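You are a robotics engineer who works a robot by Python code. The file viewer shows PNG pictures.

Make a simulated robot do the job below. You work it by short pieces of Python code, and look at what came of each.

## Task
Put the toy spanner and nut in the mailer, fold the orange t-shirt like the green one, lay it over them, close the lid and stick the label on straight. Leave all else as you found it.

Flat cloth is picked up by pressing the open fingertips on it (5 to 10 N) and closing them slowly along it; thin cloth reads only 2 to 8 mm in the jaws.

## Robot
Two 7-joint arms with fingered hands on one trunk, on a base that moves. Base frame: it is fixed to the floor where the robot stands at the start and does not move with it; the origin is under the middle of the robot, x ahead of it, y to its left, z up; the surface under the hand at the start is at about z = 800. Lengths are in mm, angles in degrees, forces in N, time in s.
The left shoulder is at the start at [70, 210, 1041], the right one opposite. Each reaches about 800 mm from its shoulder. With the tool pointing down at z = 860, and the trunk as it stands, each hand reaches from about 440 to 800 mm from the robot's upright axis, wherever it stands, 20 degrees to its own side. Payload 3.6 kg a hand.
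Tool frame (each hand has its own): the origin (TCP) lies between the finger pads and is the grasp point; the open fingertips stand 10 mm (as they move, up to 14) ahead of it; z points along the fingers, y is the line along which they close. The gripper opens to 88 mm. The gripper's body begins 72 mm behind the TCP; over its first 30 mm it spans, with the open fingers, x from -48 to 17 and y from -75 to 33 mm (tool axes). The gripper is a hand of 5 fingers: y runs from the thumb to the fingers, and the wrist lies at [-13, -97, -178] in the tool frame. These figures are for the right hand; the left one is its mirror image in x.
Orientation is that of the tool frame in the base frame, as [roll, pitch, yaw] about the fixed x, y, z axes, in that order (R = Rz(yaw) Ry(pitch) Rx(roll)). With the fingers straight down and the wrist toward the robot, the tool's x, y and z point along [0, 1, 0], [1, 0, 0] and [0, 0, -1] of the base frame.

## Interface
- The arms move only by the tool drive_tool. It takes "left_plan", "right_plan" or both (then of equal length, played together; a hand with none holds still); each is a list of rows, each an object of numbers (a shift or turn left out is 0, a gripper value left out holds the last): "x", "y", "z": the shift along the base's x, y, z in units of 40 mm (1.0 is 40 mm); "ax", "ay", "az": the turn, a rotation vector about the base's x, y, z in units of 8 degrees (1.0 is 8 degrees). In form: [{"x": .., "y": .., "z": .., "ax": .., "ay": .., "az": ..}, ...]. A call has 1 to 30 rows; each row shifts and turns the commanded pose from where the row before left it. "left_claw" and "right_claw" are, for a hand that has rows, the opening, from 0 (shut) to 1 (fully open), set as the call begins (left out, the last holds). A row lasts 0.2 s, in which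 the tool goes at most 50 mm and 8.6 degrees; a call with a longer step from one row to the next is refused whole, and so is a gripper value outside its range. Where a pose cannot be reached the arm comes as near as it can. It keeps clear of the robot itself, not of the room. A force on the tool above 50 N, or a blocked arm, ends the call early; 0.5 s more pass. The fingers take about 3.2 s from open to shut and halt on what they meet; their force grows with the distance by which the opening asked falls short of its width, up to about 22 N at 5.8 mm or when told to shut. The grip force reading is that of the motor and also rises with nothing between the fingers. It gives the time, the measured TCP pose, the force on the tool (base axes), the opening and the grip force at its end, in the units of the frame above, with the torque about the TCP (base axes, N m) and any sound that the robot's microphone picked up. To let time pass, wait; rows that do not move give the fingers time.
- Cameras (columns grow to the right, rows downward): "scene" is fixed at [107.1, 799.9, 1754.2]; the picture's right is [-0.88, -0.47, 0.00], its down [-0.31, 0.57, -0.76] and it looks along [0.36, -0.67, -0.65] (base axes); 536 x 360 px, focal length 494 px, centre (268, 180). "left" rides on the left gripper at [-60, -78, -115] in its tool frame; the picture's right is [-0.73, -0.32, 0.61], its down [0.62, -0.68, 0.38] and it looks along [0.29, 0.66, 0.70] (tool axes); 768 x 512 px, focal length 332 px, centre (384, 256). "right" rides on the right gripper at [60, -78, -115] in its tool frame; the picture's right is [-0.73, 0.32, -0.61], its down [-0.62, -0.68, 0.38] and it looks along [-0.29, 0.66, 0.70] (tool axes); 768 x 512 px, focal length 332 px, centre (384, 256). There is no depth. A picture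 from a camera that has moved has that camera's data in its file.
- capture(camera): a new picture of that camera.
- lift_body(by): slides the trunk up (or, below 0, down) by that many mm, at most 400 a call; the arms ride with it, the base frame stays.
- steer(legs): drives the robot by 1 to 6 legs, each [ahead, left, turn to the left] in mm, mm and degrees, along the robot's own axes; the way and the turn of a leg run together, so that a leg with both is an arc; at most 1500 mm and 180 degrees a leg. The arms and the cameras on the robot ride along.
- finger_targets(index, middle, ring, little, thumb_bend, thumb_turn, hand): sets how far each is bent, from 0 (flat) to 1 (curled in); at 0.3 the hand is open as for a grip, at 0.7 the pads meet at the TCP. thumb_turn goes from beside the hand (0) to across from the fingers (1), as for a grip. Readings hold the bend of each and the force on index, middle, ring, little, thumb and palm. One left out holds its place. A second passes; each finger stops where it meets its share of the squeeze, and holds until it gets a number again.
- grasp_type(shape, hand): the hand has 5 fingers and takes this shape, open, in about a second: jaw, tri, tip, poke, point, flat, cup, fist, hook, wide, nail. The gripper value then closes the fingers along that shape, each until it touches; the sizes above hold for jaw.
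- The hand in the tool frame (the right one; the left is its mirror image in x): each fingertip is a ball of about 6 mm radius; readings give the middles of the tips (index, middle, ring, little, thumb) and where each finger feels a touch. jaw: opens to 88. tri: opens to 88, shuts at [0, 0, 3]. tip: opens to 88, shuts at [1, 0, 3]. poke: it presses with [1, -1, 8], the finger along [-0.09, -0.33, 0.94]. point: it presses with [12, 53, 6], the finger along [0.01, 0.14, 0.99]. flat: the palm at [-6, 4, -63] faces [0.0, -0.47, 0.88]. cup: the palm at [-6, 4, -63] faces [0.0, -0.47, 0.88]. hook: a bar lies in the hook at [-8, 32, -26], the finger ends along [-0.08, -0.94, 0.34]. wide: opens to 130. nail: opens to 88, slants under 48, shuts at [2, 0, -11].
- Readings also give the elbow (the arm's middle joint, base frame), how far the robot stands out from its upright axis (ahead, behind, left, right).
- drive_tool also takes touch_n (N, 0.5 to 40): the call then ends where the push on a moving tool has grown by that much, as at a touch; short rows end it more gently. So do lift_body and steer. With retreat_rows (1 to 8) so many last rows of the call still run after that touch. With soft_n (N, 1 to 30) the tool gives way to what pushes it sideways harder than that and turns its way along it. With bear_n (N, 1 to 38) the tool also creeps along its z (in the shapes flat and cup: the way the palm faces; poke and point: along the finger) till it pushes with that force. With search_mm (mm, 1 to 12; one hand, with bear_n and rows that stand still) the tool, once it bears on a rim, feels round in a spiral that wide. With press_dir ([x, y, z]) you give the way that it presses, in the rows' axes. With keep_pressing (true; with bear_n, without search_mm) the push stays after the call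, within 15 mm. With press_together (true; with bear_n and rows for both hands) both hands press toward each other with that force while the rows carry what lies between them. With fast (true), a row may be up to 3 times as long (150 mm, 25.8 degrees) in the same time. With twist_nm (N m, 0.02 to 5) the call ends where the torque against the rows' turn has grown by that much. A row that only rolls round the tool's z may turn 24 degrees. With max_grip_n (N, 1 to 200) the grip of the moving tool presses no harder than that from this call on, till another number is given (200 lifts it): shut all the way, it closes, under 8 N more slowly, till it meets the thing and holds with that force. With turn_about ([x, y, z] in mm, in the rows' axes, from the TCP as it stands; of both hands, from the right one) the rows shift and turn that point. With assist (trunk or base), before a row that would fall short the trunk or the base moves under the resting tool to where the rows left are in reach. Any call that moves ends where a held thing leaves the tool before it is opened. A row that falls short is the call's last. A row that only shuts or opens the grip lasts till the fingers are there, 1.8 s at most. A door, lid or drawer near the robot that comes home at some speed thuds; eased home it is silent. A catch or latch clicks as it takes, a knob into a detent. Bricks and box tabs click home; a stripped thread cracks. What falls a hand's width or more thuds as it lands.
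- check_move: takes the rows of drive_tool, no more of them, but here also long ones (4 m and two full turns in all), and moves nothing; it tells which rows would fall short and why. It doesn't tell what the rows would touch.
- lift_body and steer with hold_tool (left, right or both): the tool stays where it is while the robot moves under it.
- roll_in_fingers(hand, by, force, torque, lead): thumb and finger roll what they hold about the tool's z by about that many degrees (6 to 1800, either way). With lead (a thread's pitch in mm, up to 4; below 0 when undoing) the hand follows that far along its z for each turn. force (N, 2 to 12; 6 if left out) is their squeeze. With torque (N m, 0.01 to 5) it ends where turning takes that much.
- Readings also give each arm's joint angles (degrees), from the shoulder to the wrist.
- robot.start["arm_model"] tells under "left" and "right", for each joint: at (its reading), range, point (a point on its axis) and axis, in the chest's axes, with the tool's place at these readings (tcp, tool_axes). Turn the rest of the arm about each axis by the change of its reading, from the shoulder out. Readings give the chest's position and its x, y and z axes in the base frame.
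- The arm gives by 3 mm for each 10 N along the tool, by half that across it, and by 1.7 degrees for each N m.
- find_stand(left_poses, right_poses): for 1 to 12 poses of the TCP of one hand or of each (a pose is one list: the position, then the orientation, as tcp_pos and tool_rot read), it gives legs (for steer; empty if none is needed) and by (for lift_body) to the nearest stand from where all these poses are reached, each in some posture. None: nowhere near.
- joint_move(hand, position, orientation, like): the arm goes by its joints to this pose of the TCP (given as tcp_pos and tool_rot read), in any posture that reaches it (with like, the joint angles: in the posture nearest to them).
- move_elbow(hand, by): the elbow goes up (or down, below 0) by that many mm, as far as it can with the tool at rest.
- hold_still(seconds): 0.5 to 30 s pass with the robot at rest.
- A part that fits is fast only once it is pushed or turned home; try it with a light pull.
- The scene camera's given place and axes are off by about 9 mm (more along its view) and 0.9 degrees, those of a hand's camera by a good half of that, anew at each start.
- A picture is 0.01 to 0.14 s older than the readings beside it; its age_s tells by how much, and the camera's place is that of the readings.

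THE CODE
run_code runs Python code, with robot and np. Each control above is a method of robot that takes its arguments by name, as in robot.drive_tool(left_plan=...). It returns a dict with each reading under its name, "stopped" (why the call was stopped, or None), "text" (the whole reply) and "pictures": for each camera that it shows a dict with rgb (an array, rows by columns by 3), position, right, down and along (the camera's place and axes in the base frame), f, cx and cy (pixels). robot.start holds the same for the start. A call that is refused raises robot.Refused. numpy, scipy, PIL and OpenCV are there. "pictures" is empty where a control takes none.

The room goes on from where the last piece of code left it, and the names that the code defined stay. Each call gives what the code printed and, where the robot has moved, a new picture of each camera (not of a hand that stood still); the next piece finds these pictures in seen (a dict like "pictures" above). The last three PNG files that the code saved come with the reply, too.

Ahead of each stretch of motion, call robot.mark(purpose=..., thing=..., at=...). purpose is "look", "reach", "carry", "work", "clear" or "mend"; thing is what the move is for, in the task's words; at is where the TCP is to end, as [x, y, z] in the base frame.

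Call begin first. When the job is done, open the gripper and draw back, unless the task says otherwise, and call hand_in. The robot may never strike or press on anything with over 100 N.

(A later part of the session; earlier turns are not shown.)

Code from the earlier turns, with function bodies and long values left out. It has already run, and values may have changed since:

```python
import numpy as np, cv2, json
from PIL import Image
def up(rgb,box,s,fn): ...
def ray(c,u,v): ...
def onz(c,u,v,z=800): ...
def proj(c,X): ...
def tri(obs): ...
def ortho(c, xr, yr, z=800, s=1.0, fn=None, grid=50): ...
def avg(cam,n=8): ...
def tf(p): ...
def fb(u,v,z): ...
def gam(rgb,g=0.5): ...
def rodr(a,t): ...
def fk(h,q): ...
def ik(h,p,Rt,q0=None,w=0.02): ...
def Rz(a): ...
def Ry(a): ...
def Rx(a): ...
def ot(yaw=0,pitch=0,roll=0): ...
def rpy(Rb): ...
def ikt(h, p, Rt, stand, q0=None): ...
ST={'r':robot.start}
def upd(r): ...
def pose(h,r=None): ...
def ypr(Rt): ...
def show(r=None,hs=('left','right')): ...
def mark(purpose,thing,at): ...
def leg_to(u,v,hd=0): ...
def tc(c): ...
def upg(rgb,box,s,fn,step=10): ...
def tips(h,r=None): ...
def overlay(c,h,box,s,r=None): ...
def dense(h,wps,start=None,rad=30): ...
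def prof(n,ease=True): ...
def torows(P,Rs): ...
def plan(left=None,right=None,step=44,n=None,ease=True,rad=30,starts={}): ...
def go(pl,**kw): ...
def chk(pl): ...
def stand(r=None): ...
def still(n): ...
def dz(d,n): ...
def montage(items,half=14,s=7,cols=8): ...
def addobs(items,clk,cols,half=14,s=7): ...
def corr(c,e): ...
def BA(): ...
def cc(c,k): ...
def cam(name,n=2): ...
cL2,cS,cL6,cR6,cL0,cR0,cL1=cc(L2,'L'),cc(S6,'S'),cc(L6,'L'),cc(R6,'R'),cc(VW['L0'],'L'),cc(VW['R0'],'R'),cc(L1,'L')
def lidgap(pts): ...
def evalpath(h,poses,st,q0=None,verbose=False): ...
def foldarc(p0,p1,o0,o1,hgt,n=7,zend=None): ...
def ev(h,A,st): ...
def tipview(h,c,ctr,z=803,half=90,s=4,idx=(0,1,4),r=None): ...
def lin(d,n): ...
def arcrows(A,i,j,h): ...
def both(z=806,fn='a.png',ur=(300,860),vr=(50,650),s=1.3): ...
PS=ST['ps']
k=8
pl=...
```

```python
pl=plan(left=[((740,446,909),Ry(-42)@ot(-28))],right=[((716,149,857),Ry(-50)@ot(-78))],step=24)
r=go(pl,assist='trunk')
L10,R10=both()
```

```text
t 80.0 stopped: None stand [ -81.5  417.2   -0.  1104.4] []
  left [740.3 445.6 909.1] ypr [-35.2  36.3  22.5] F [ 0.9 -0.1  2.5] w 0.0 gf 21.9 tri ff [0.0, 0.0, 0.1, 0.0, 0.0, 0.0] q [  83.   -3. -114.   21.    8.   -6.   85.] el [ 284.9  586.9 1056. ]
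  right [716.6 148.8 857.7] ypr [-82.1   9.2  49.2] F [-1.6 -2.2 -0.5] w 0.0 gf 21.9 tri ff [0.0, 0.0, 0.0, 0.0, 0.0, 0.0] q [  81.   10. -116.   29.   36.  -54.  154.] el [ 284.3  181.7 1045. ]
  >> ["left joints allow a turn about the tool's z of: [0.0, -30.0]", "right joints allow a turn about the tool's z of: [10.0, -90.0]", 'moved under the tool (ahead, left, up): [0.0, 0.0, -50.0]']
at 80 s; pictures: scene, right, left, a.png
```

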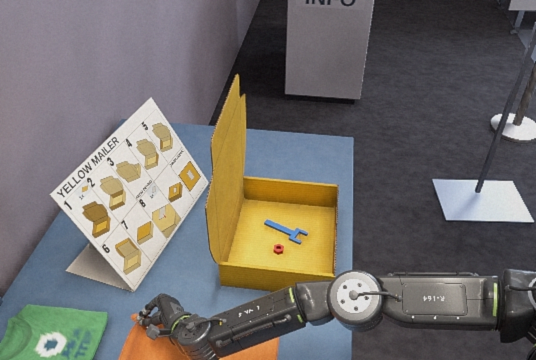

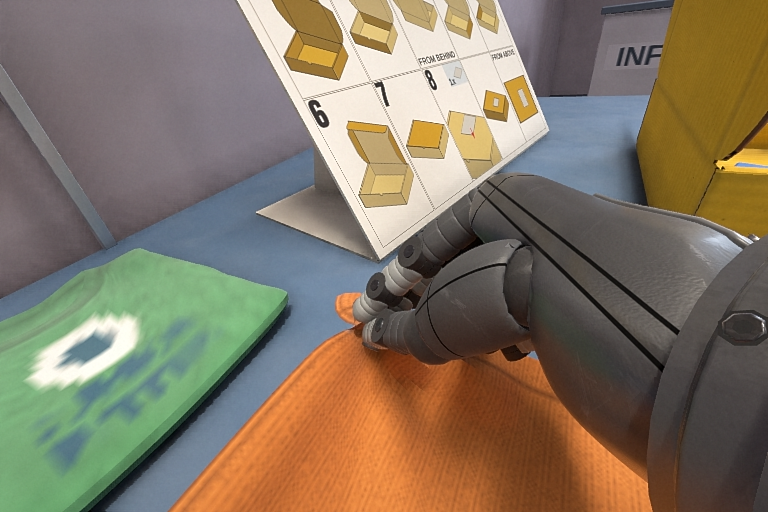

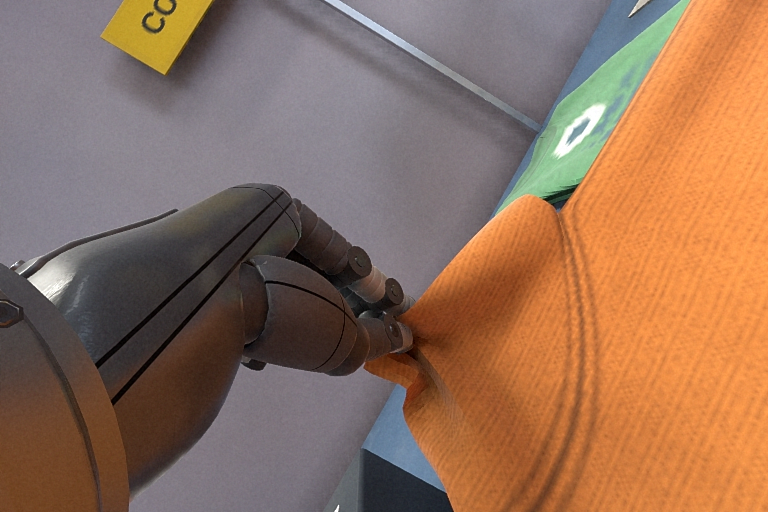

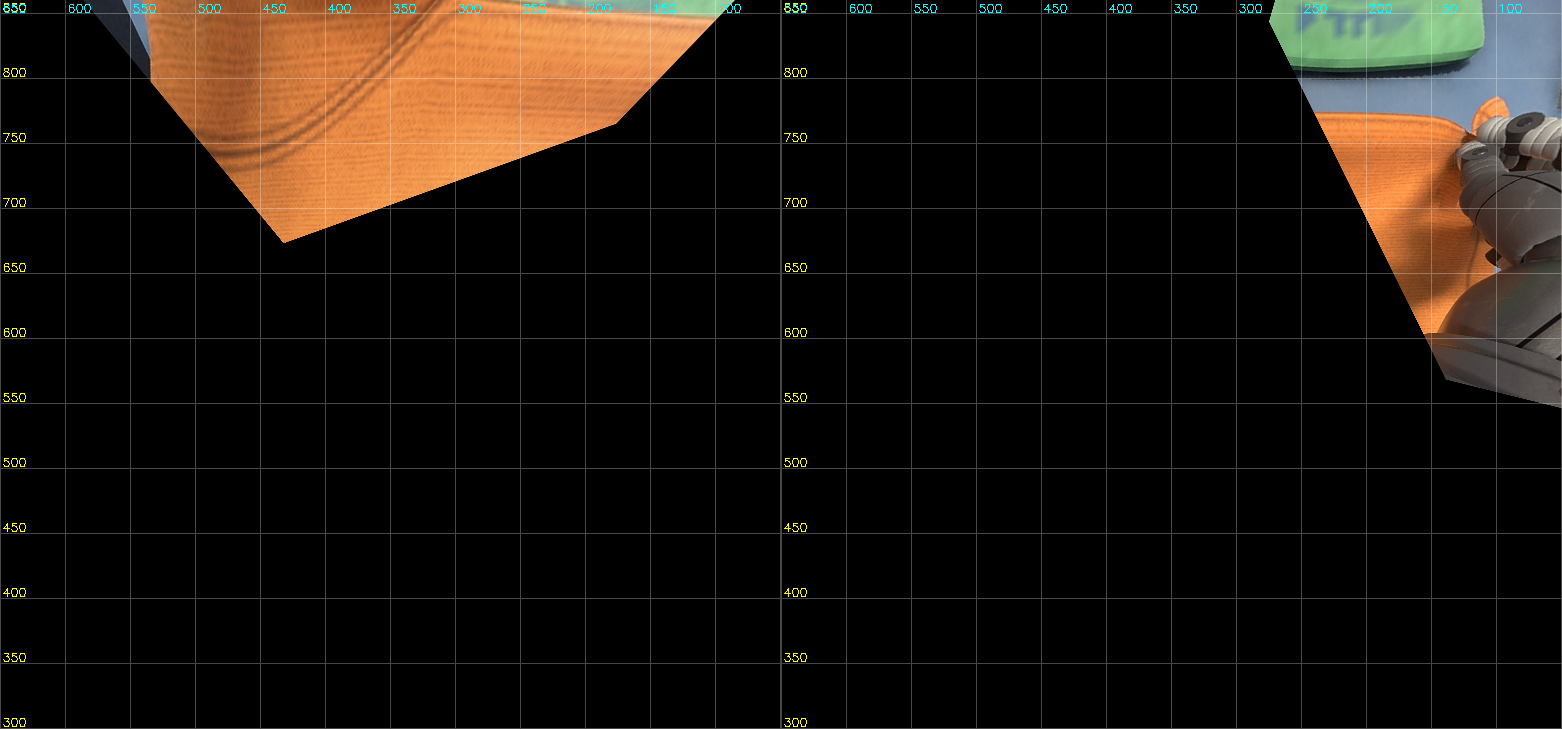

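```python
S10=cam('scene',8)
Image.fromarray(np.vstack([ortho(c,(380,800),(40,240),z=803,s=3,grid=20).transpose(1,0,2)[::-1] for c in (cS,S10)])).save('a.png')
upg(S10['rgb'],(100,280,310,360),7,'b.png')
```

```text
at 80 s; pictures: a.png, b.png
```

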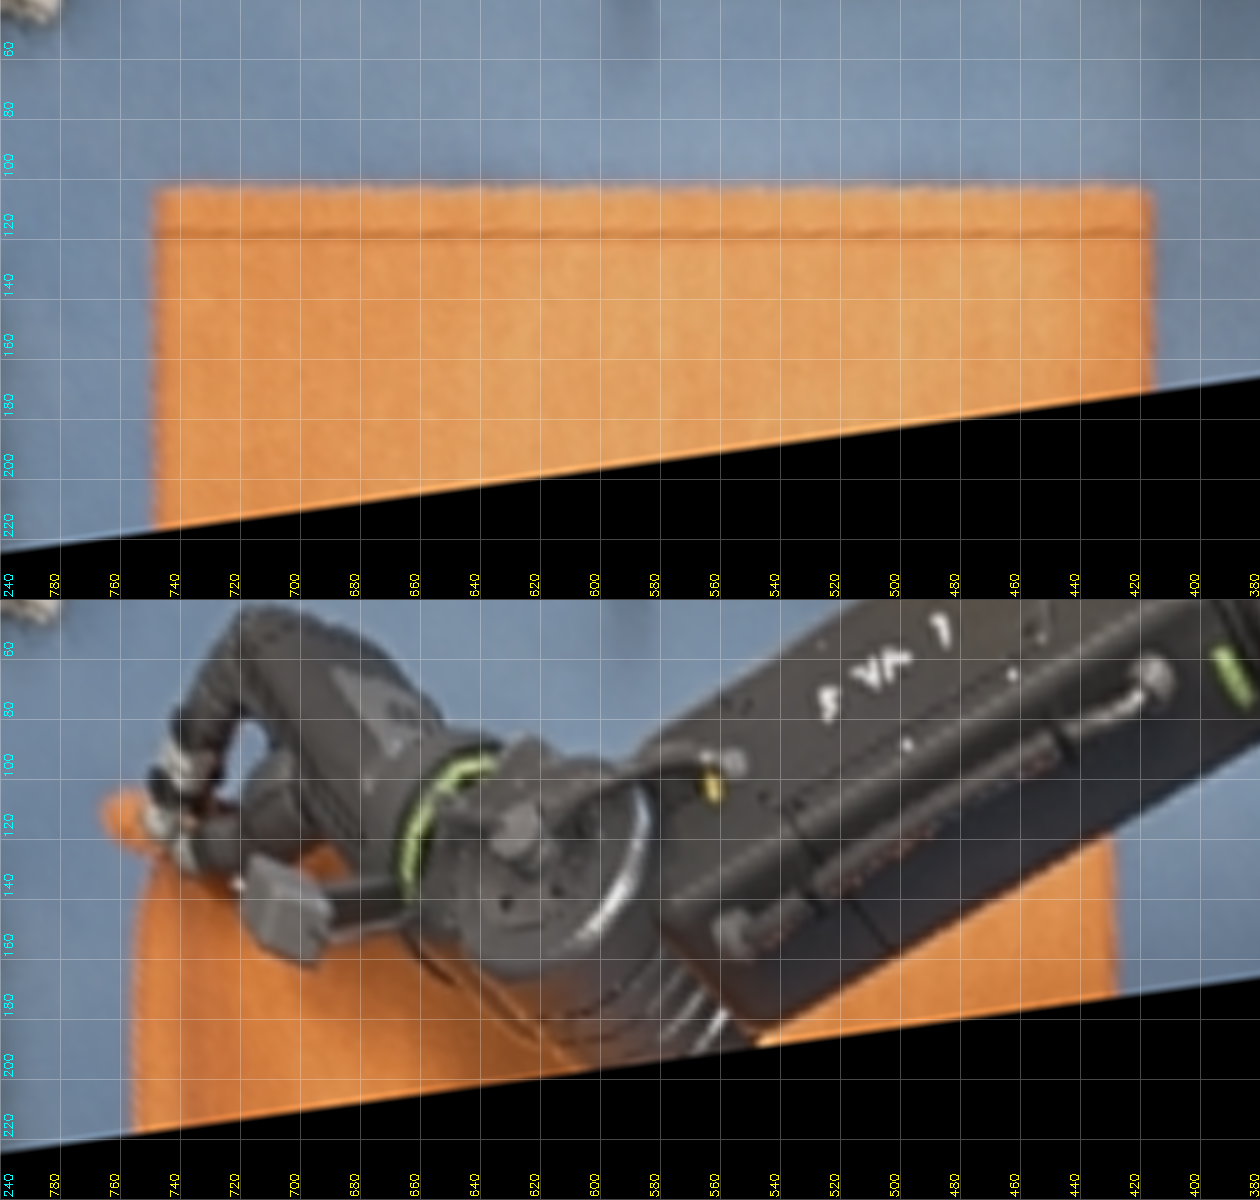

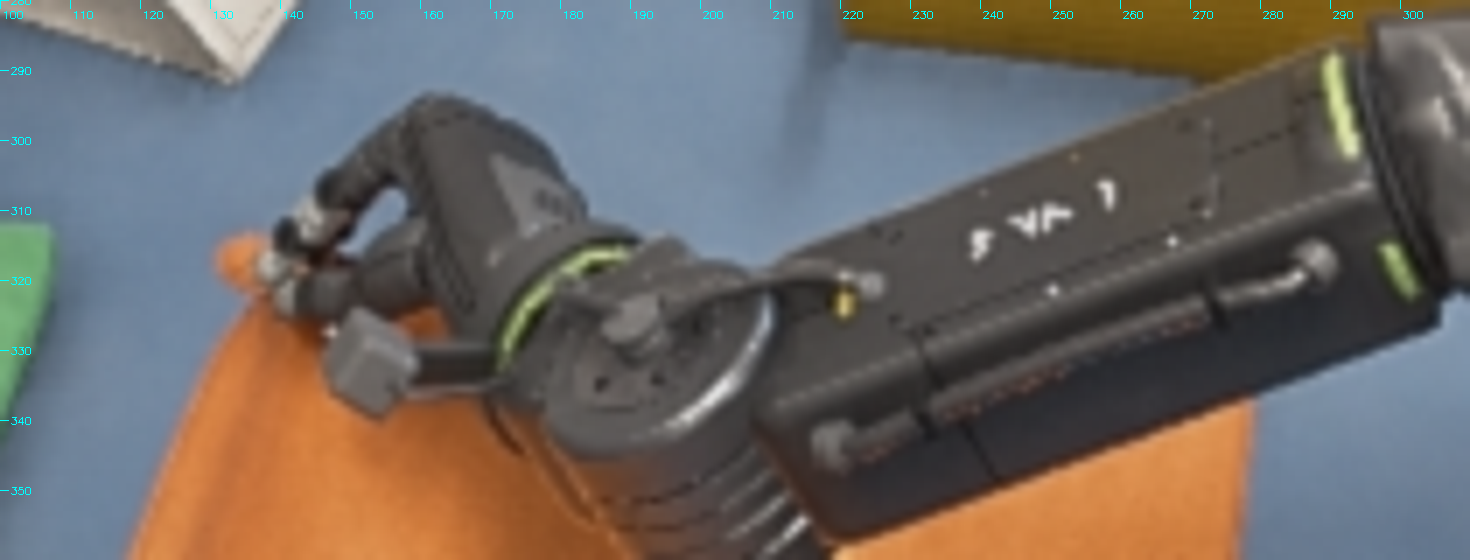

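```python
for tR in (75,65,55):
    pl=plan(left=[((690,446,906),Ry(-42)@ot(-28)),((637,446,872),Ry(-42)@ot(-28)),((584,446,828),Ry(-42)@ot(-28))],
            right=[((692,149,858),Ry(-(50+(tR-50)*.5))@ot(-79)),((670,149,853),Ry(-(50+(tR-50)*.8))@ot(-80)),((648,149,842),Ry(-tR)@ot(-80))],step=22,rad=20)
    print(tR,len(pl['left_plan']));c=chk(pl)
    if 'every row' in c['text']:
        mark('work','orange t-shirt',(648,149,842));r=go(pl);break
L10,R10=both()
def sview(fn='b.png',z=806,ur=(380,800),vr=(40,240)):
    S=cam('scene',8);Image.fromarray(ortho(S,ur,vr,z=z,s=3,grid=20).transpose(1,0,2)[::-1]).save(fn);return S
S10=sview()
```

```text
75 11
check: ['every row is in reach']
t 83.6 stopped: None stand [ -82.3  417.4   -0.  1104.8] []
  left [583.6 446.3 828.2] ypr [-35.8  36.2  23.1] F [ 1.6 -0.   3.8] w 0.0 gf 22.0 tri ff [0.0, 0.0, 0.1, 0.1, 0.0, 0.1] q [  77.   25. -108.   86.  -15.  -47.   91.] el [ 264.8  730.5 1032. ]
  right [647.3 149.  841.8] ypr [-87.5   9.7  74.8] F [-1.2 -3.1 -0.4] w 0.0 gf 21.4 tri ff [0.0, 0.0, 0.0, 0.0, 0.1, 0.1] q [ 51.  24. -65.  63. -32. -70. 172.] el [216.7 104.2 931. ]
  >> ["left joints allow a turn about the tool's z of: [320.0, -90.0]", "right joints allow a turn about the tool's z of: [180.0, -220.0]"]
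at 84 s; pictures: scene, right, left, a.png, b.png
```

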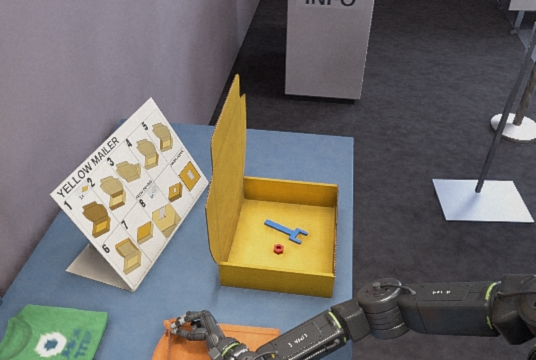

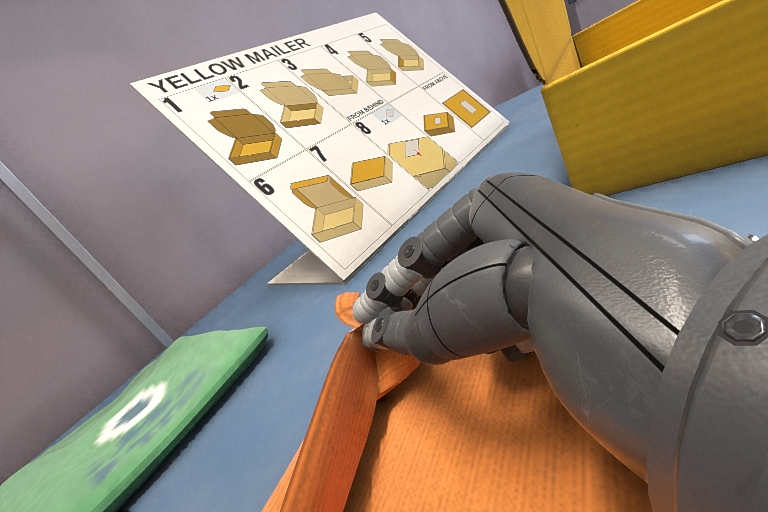

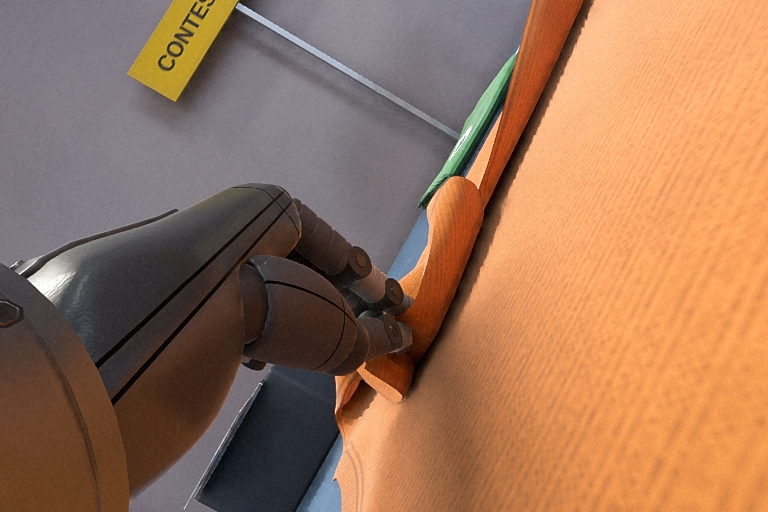

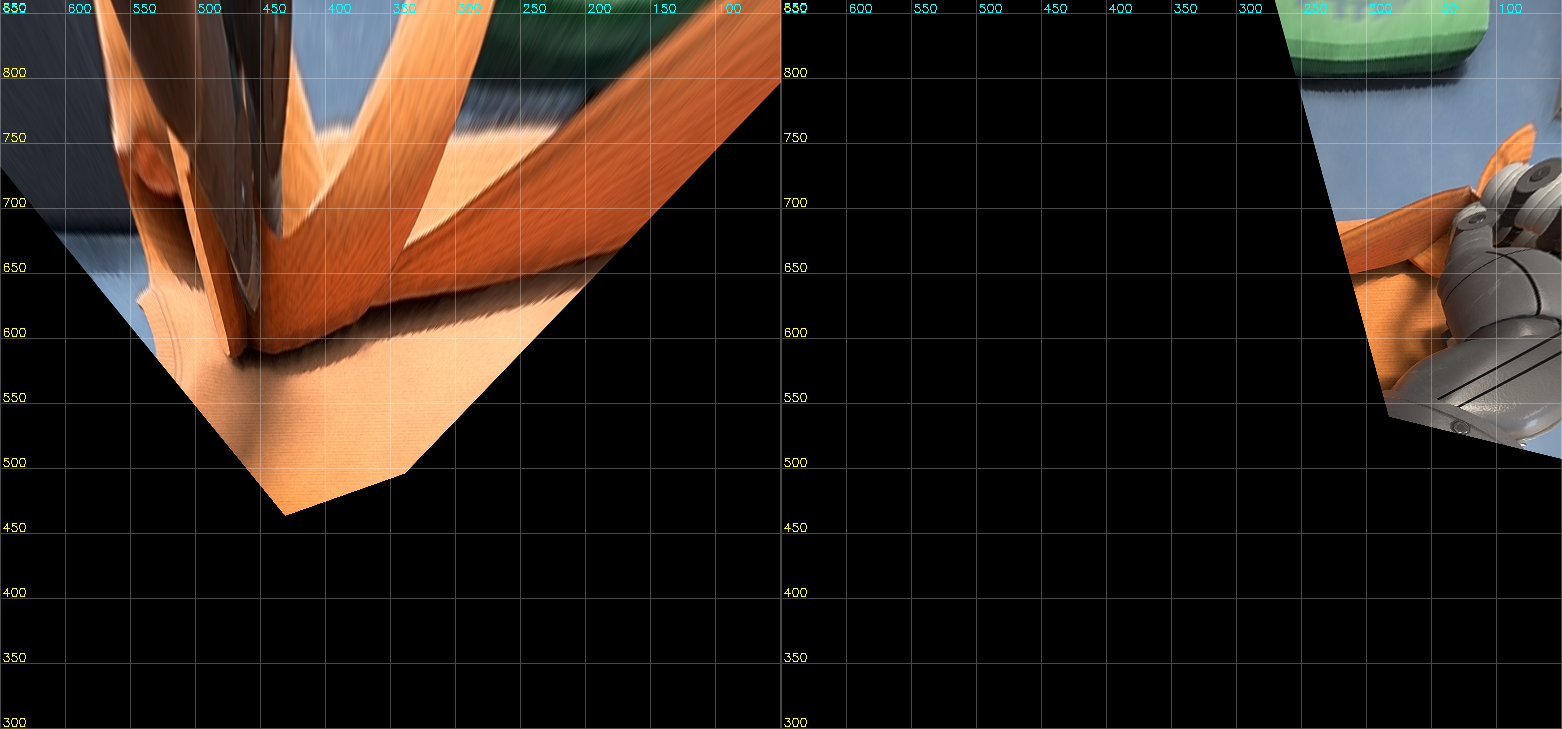

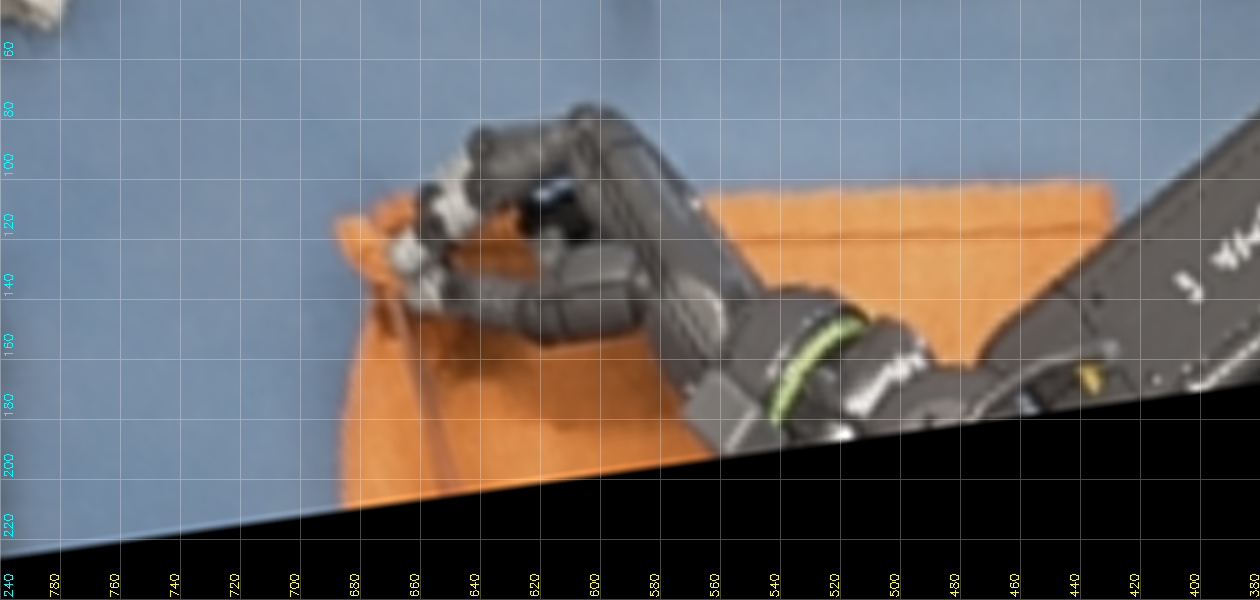

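```python
oLc=pose('left')[1];oRc=pose('right')[1]
r=go(plan(left=[((562,446,827),oLc)],right=[((632,149,838),oRc)],n=3))
mark('clear','orange t-shirt',(570,150,900))
r=go(dict(left_plan=still(2)+lin((-8,0,3),2),right_plan=still(2)+lin((-10,0,1),2)),left_claw=0.3,right_claw=0.34)
pl=plan(left=[((520,446,850),oLc),((470,470,930),ot(0,12))],right=[((590,149,850),oRc),((500,160,930),Ry(-25)@ot(-70))],step=40);c=chk(pl)
if 'every row' in c['text']: r=go(pl)
L11,R11=both();S11=sview()
```

```text
t 84.7 stopped: None stand [ -82.5  417.5   -0.  1104.2] []
  left [562.2 446.  827. ] ypr [-35.8  36.2  23.1] F [ 2.3 -0.8  2.5] w 0.0 gf 21.9 tri ff [0.0, 0.0, 0.1, 0.1, 0.0, 0.1] q [  78.   26. -110.   91.  -15.  -51.   92.] el [ 262.5  738.8 1034. ]
  right [632.2 149.5 838.1] ypr [-87.4   9.7  74.7] F [-1.2 -2.9 -0.1] w 0.0 gf 21.9 tri ff [0.1, 0.1, 0.0, 0.0, 0.0, 0.1] q [ 46.  25. -59.  68. -36. -71. 169.] el [201.4 100.2 915. ]
  >> ["left joints allow a turn about the tool's z of: [320.0, -80.0]", "right joints allow a turn about the tool's z of: [150.0, -220.0]"]
t 86.8 stopped: None stand [ -82.7  417.5   -0.  1104.8] []
  left [554.1 446.  829.9] ypr [-35.7  36.2  23.1] F [ 1.9 -0.8  2.4] w 27.6 gf 0.0 tri ff [0.0, 0.0, 0.0, 0.1, 0.0, 0.0] q [  78.   27. -110.   93.  -15.  -52.   91.] el [ 261.7  742.3 1035. ]
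  right [622.  149.3 839.2] ypr [-87.4   9.7  74.7] F [-1.3 -3.6  0.3] w 30.7 gf 0.2 tri ff [0.0, 0.0, 0.0, 0.0, 0.0, 0.0] q [ 42.  25. -55.  71. -38. -71. 166.] el [190.   97.9 904. ]
  >> ["left joints allow a turn about the tool's z of: [320.0, -80.0]", "right joints allow a turn about the tool's z of: [130.0, -220.0]"]
check: ["right hand would fall short: row 9, 10, 11 (row 9: the arm would meet the robot's body; short by 12.0 mm and 5.0 degrees; another posture of the arm reaches the last pose; with assist the robot looks for a place from which the rows are in reach)"]
at 87 s; pictures: scene, right, left, a.png, b.png
```

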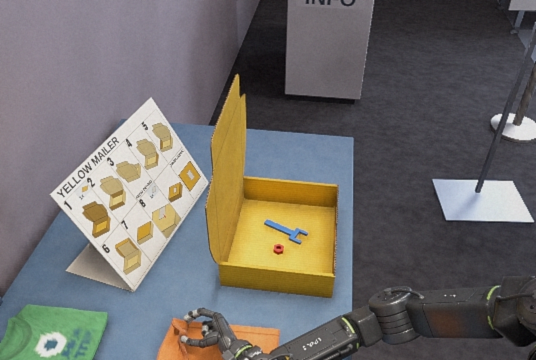

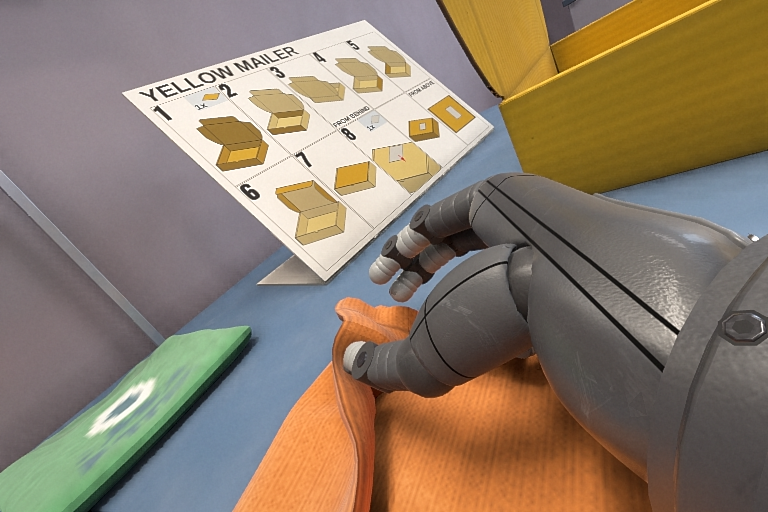

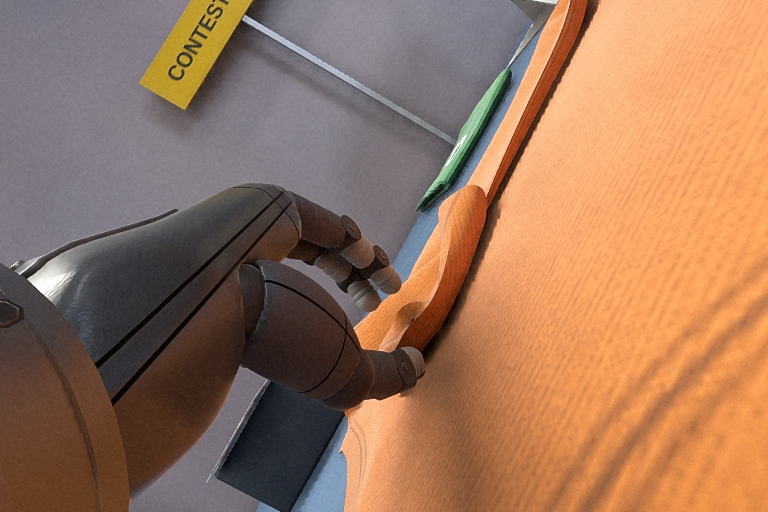

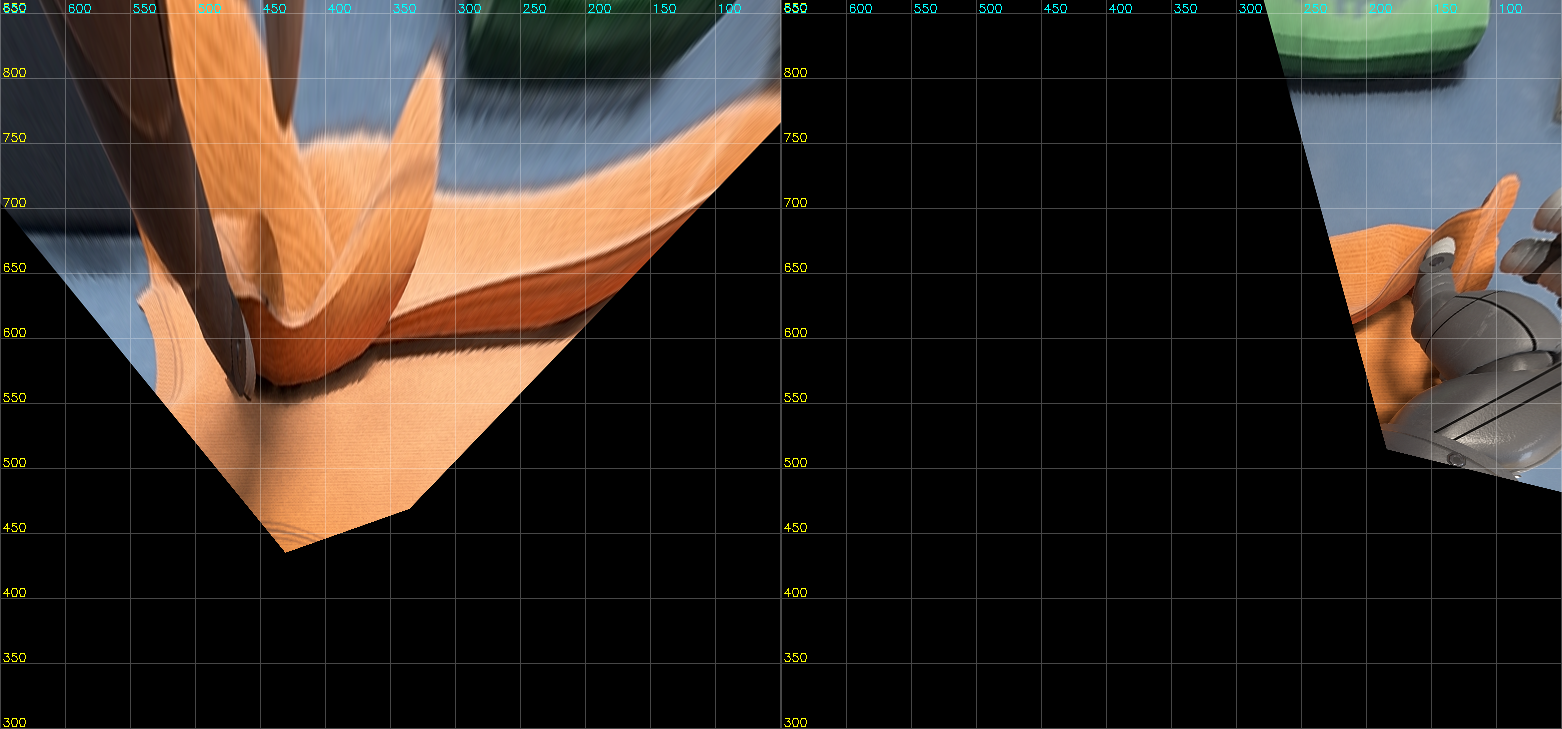

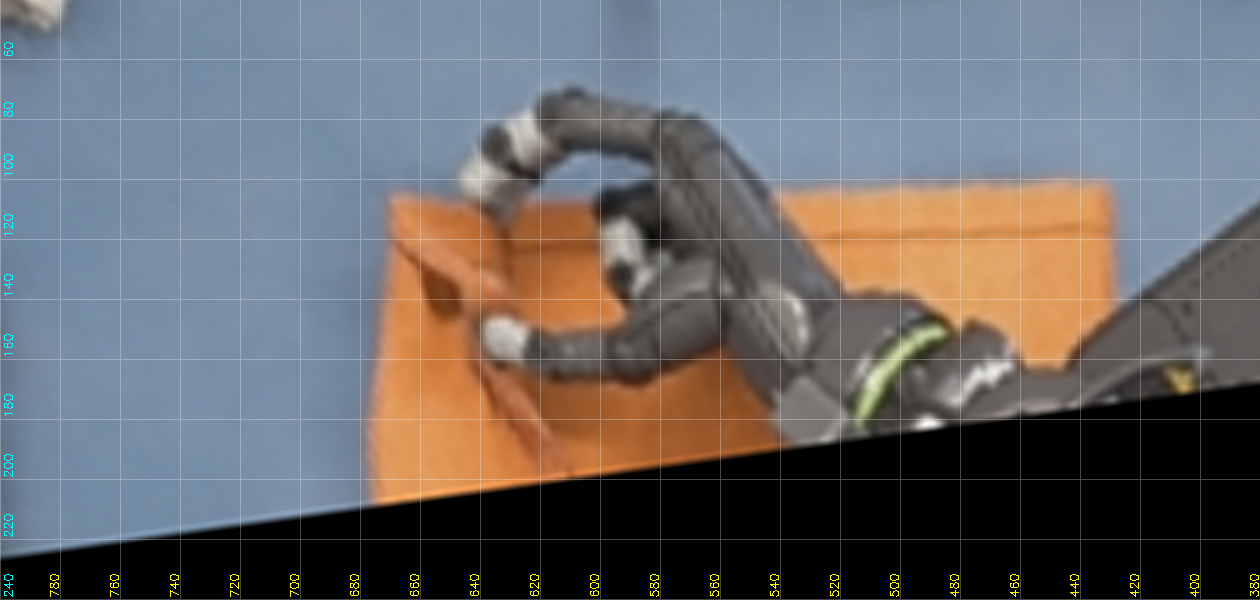

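```python
for wp in ([((595,149,845),oRc),((560,150,900),Ry(-50)@ot(-75)),((500,150,930),Ry(-35)@ot(-65))],
           [((595,149,845),oRc),((580,150,900),Ry(-35)@ot(-72)),((520,150,930),Ry(-15)@ot(-62))],
           [((595,149,845),oRc),((590,150,900),Ry(-20)@ot(-60)),((520,150,930),Ry(-15)@ot(-50))],
           [((595,149,845),oRc),((520,150,930),Ry(-55)@ot(-60))]):
    pl=plan(left=[((520,446,850),oLc),((450,470,930),ot(10,10))],right=wp,step=40);c=chk(pl)
    if 'every row' in c['text']: print(wp[-1][0],ypr(wp[-1][1]));r=go(pl);break
L11,R11=both();S11=sview()
```

```text
check: ["right hand would fall short: row 10 (row 10: the arm would meet the robot's body; short by 5.0 mm and 1.0 degrees; another posture of the arm reaches the last pose; with assist the robot looks for a place from which the rows are in reach)"]
check: ["right hand would fall short: row 10, 11, 12 (row 10: the arm would meet the robot's body; short by 16.0 mm and 5.0 degrees; another posture of the arm reaches the last pose; with assist the robot looks for a place from which the rows are in reach)"]
check: ["right hand would fall short: row 12, 13 (row 12: the arm would meet the robot's body; short by 30.0 mm and 4.0 degrees; another posture of the arm reaches the last pose; with assist the robot looks for a place from which the rows are in reach)"]
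check: ['every row is in reach']
(520, 150, 930) [-71.7  24.2  51. ]
t 89.4 stopped: None stand [ -83.1  417.4   -0.  1104.3] []
  left [449.7 470.6 929.9] ypr [10.  10.2  0.1] F [-0.1 -0.4  0.1] w 27.3 gf 0.0 tri ff [0.1, 0.1, 0.0, 0.0, 0.1, 0.0] q [ 106.   26. -111.  114.   50.  -81.  106.] el [ 264.3  734.9 1176. ]
  right [520.1 150.2 930.1] ypr [-71.8  24.4  51.3] F [-1.9 -2.2 -1.1] w 30.7 gf 0.0 tri ff [0.0, 0.0, 0.0, 0.1, 0.0, 0.1] q [ 23.  26. -24. 114. -31. -79. 102.] el [117.2  85.1 855. ]
  >> ["left joints allow a turn about the tool's z of: [70.0, -80.0]", "right joints allow a turn about the tool's z of: [30.0, -330.0]"]
at 89 s; pictures: scene, right, left, a.png, b.png
```

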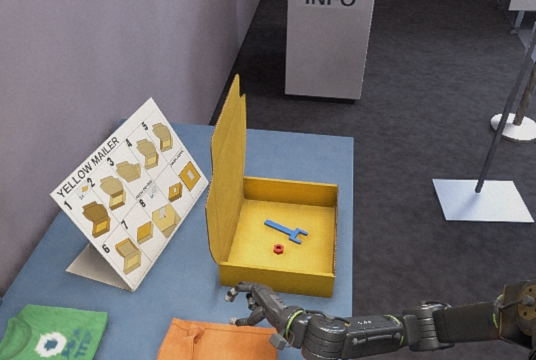

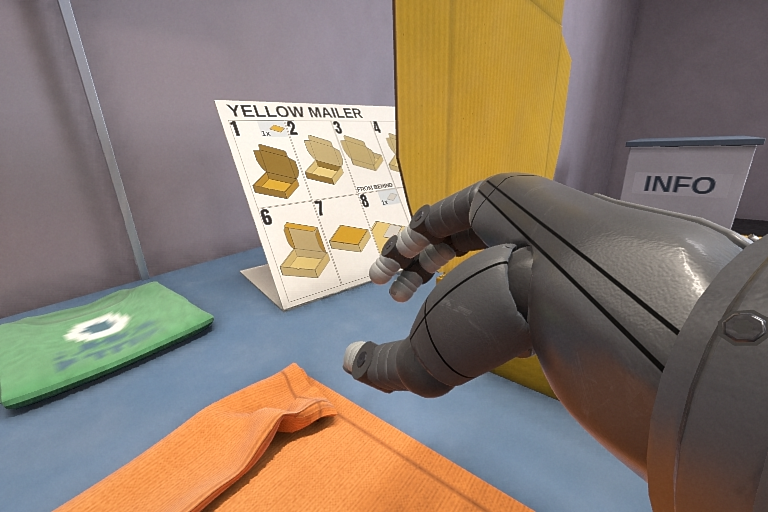

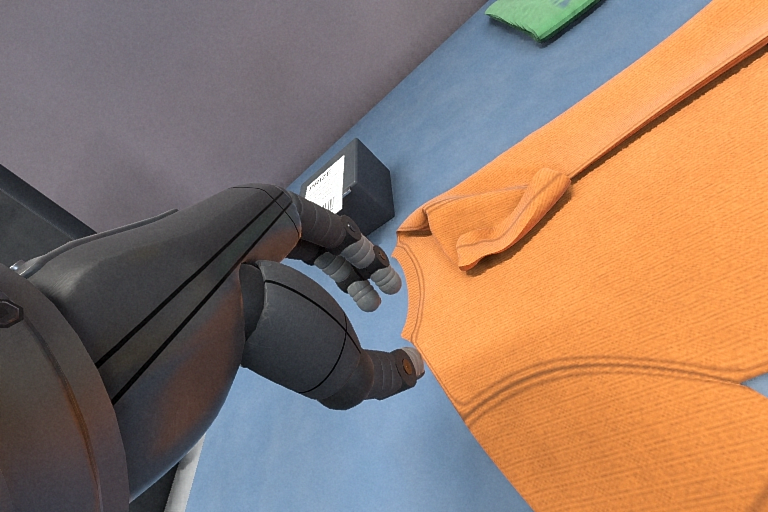

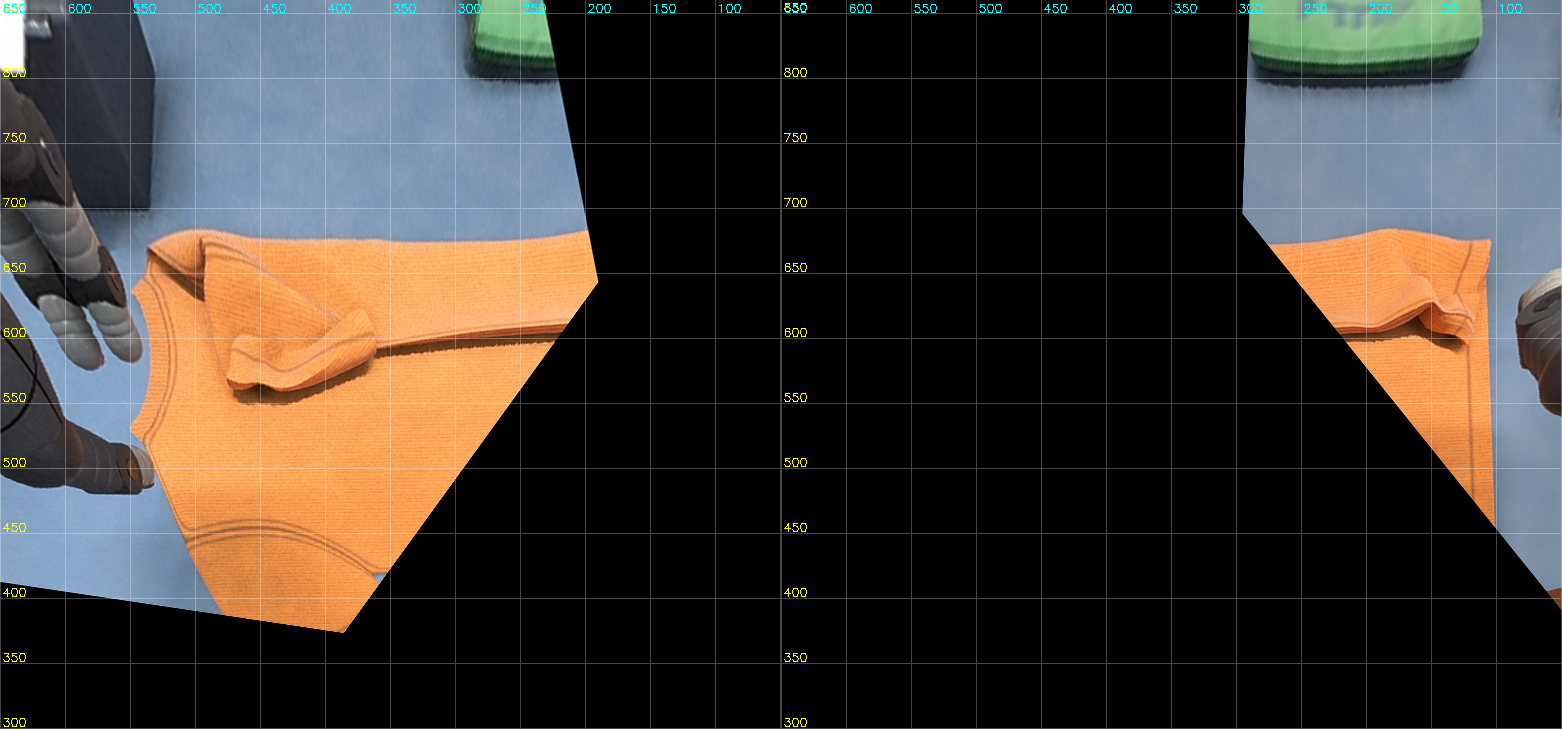

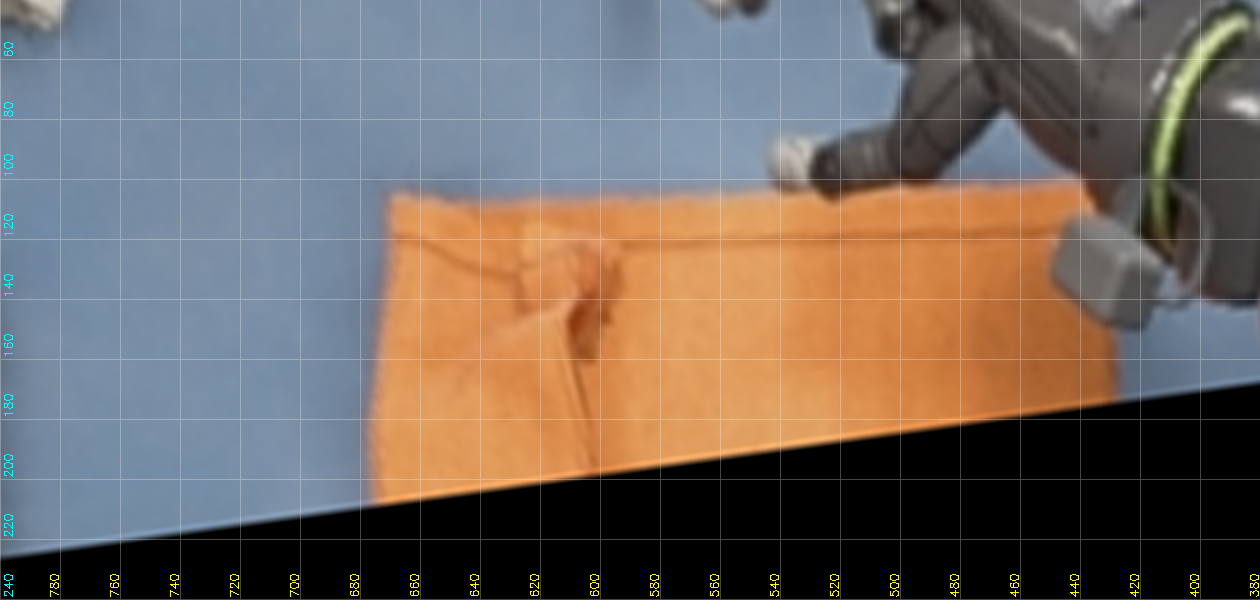

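```python
upg(L11['rgb'],(380,130,620,300),6,'a.png')
ortho(L11,(330,720),(300,580),z=803,s=3,fn='b.png',grid=20)
qR=ST['r']['right_joint angles'];qL=ST['r']['left_joint angles']
for st in [(-83,417,0,1104),(-83,417,0,1200),(-83,330,0,1200)]:
  print(st)
  for nm,o0,o1 in [('A',Ry(-40)@ot(-85),Ry(15)@ot(-80)),('B',Ry(-40)@ot(85),Ry(0)@ot(60)),('C',ot(0,35),ot(0,-10)),('D',ot(-45,25),ot(-45,-10))]:
    RA=foldarc((445,150,811),(560,150,820),o0,o1,50,n=4)
    print(' ',nm,ev('right',RA,st))
  LA=foldarc((372,450,811),(625,450,822),ot(31,20),ot(0,-15),105,n=5);print('  L',ev('left',LA,st))
  LA=foldarc((352,430,811),(645,430,822),Ry(-35)@ot(-60),Ry(25)@ot(-70),115,n=5);print('  L2',ev('left',LA,st))
```

```text
(-83, 417, 0, 1104)
  A err 42.0 marg [56, 29, 0, 30, 55, 0, 0] gap 96
  B err 0.0 marg [95, 62, 65, 39, 50, 21, 82] gap 54
  C err 0.0 marg [88, 64, 49, 25, 92, 25, 65] gap 96
  D err 18.0 marg [57, 52, 0, 33, 90, 0, 27] gap 97
  L err 15.0 marg [46, 6, 4, 9, 79, 2, 9] gap 394
  L2 err 92.6 marg [83, 19, 44, 9, 48, 10, 117] gap 376
(-83, 417, 0, 1200)
  A err 18.8 marg [68, 0, 98, 9, 79, 2, 66] gap 99
  B err 0.0 marg [90, 52, 36, 27, 109, 26, 68] gap 54
  C err 0.0 marg [103, 59, 50, 37, 100, 28, 52] gap 96
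  D err 11.6 marg [75, 47, 0, 45, 100, 0, 20] gap 97
  L err 31.1 marg [63, 8, 0, 9, 84, 0, 10] gap 394
  L2 err 108.5 marg [92, 19, 43, 9, 50, 19, 112] gap 377
(-83, 330, 0, 1200)
  A err 29.6 marg [69, 0, 81, 9, 61, 0, 59] gap 90
  B err 0.0 marg [103, 49, 39, 41, 61, 29, 113] gap 54
  C err 0.0 marg [102, 51, 57, 36, 106, 20, 64] gap 96
  D err 17.5 marg [71, 31, 0, 49, 97, 0, 17] gap 97
  L err 23.7 marg [63, 21, 0, 9, 76, 0, 13] gap 394
  L2 err 102.9 marg [92, 27, 45, 9, 51, 13, 106] gap 374
at 89 s; pictures: a.png, b.png
```

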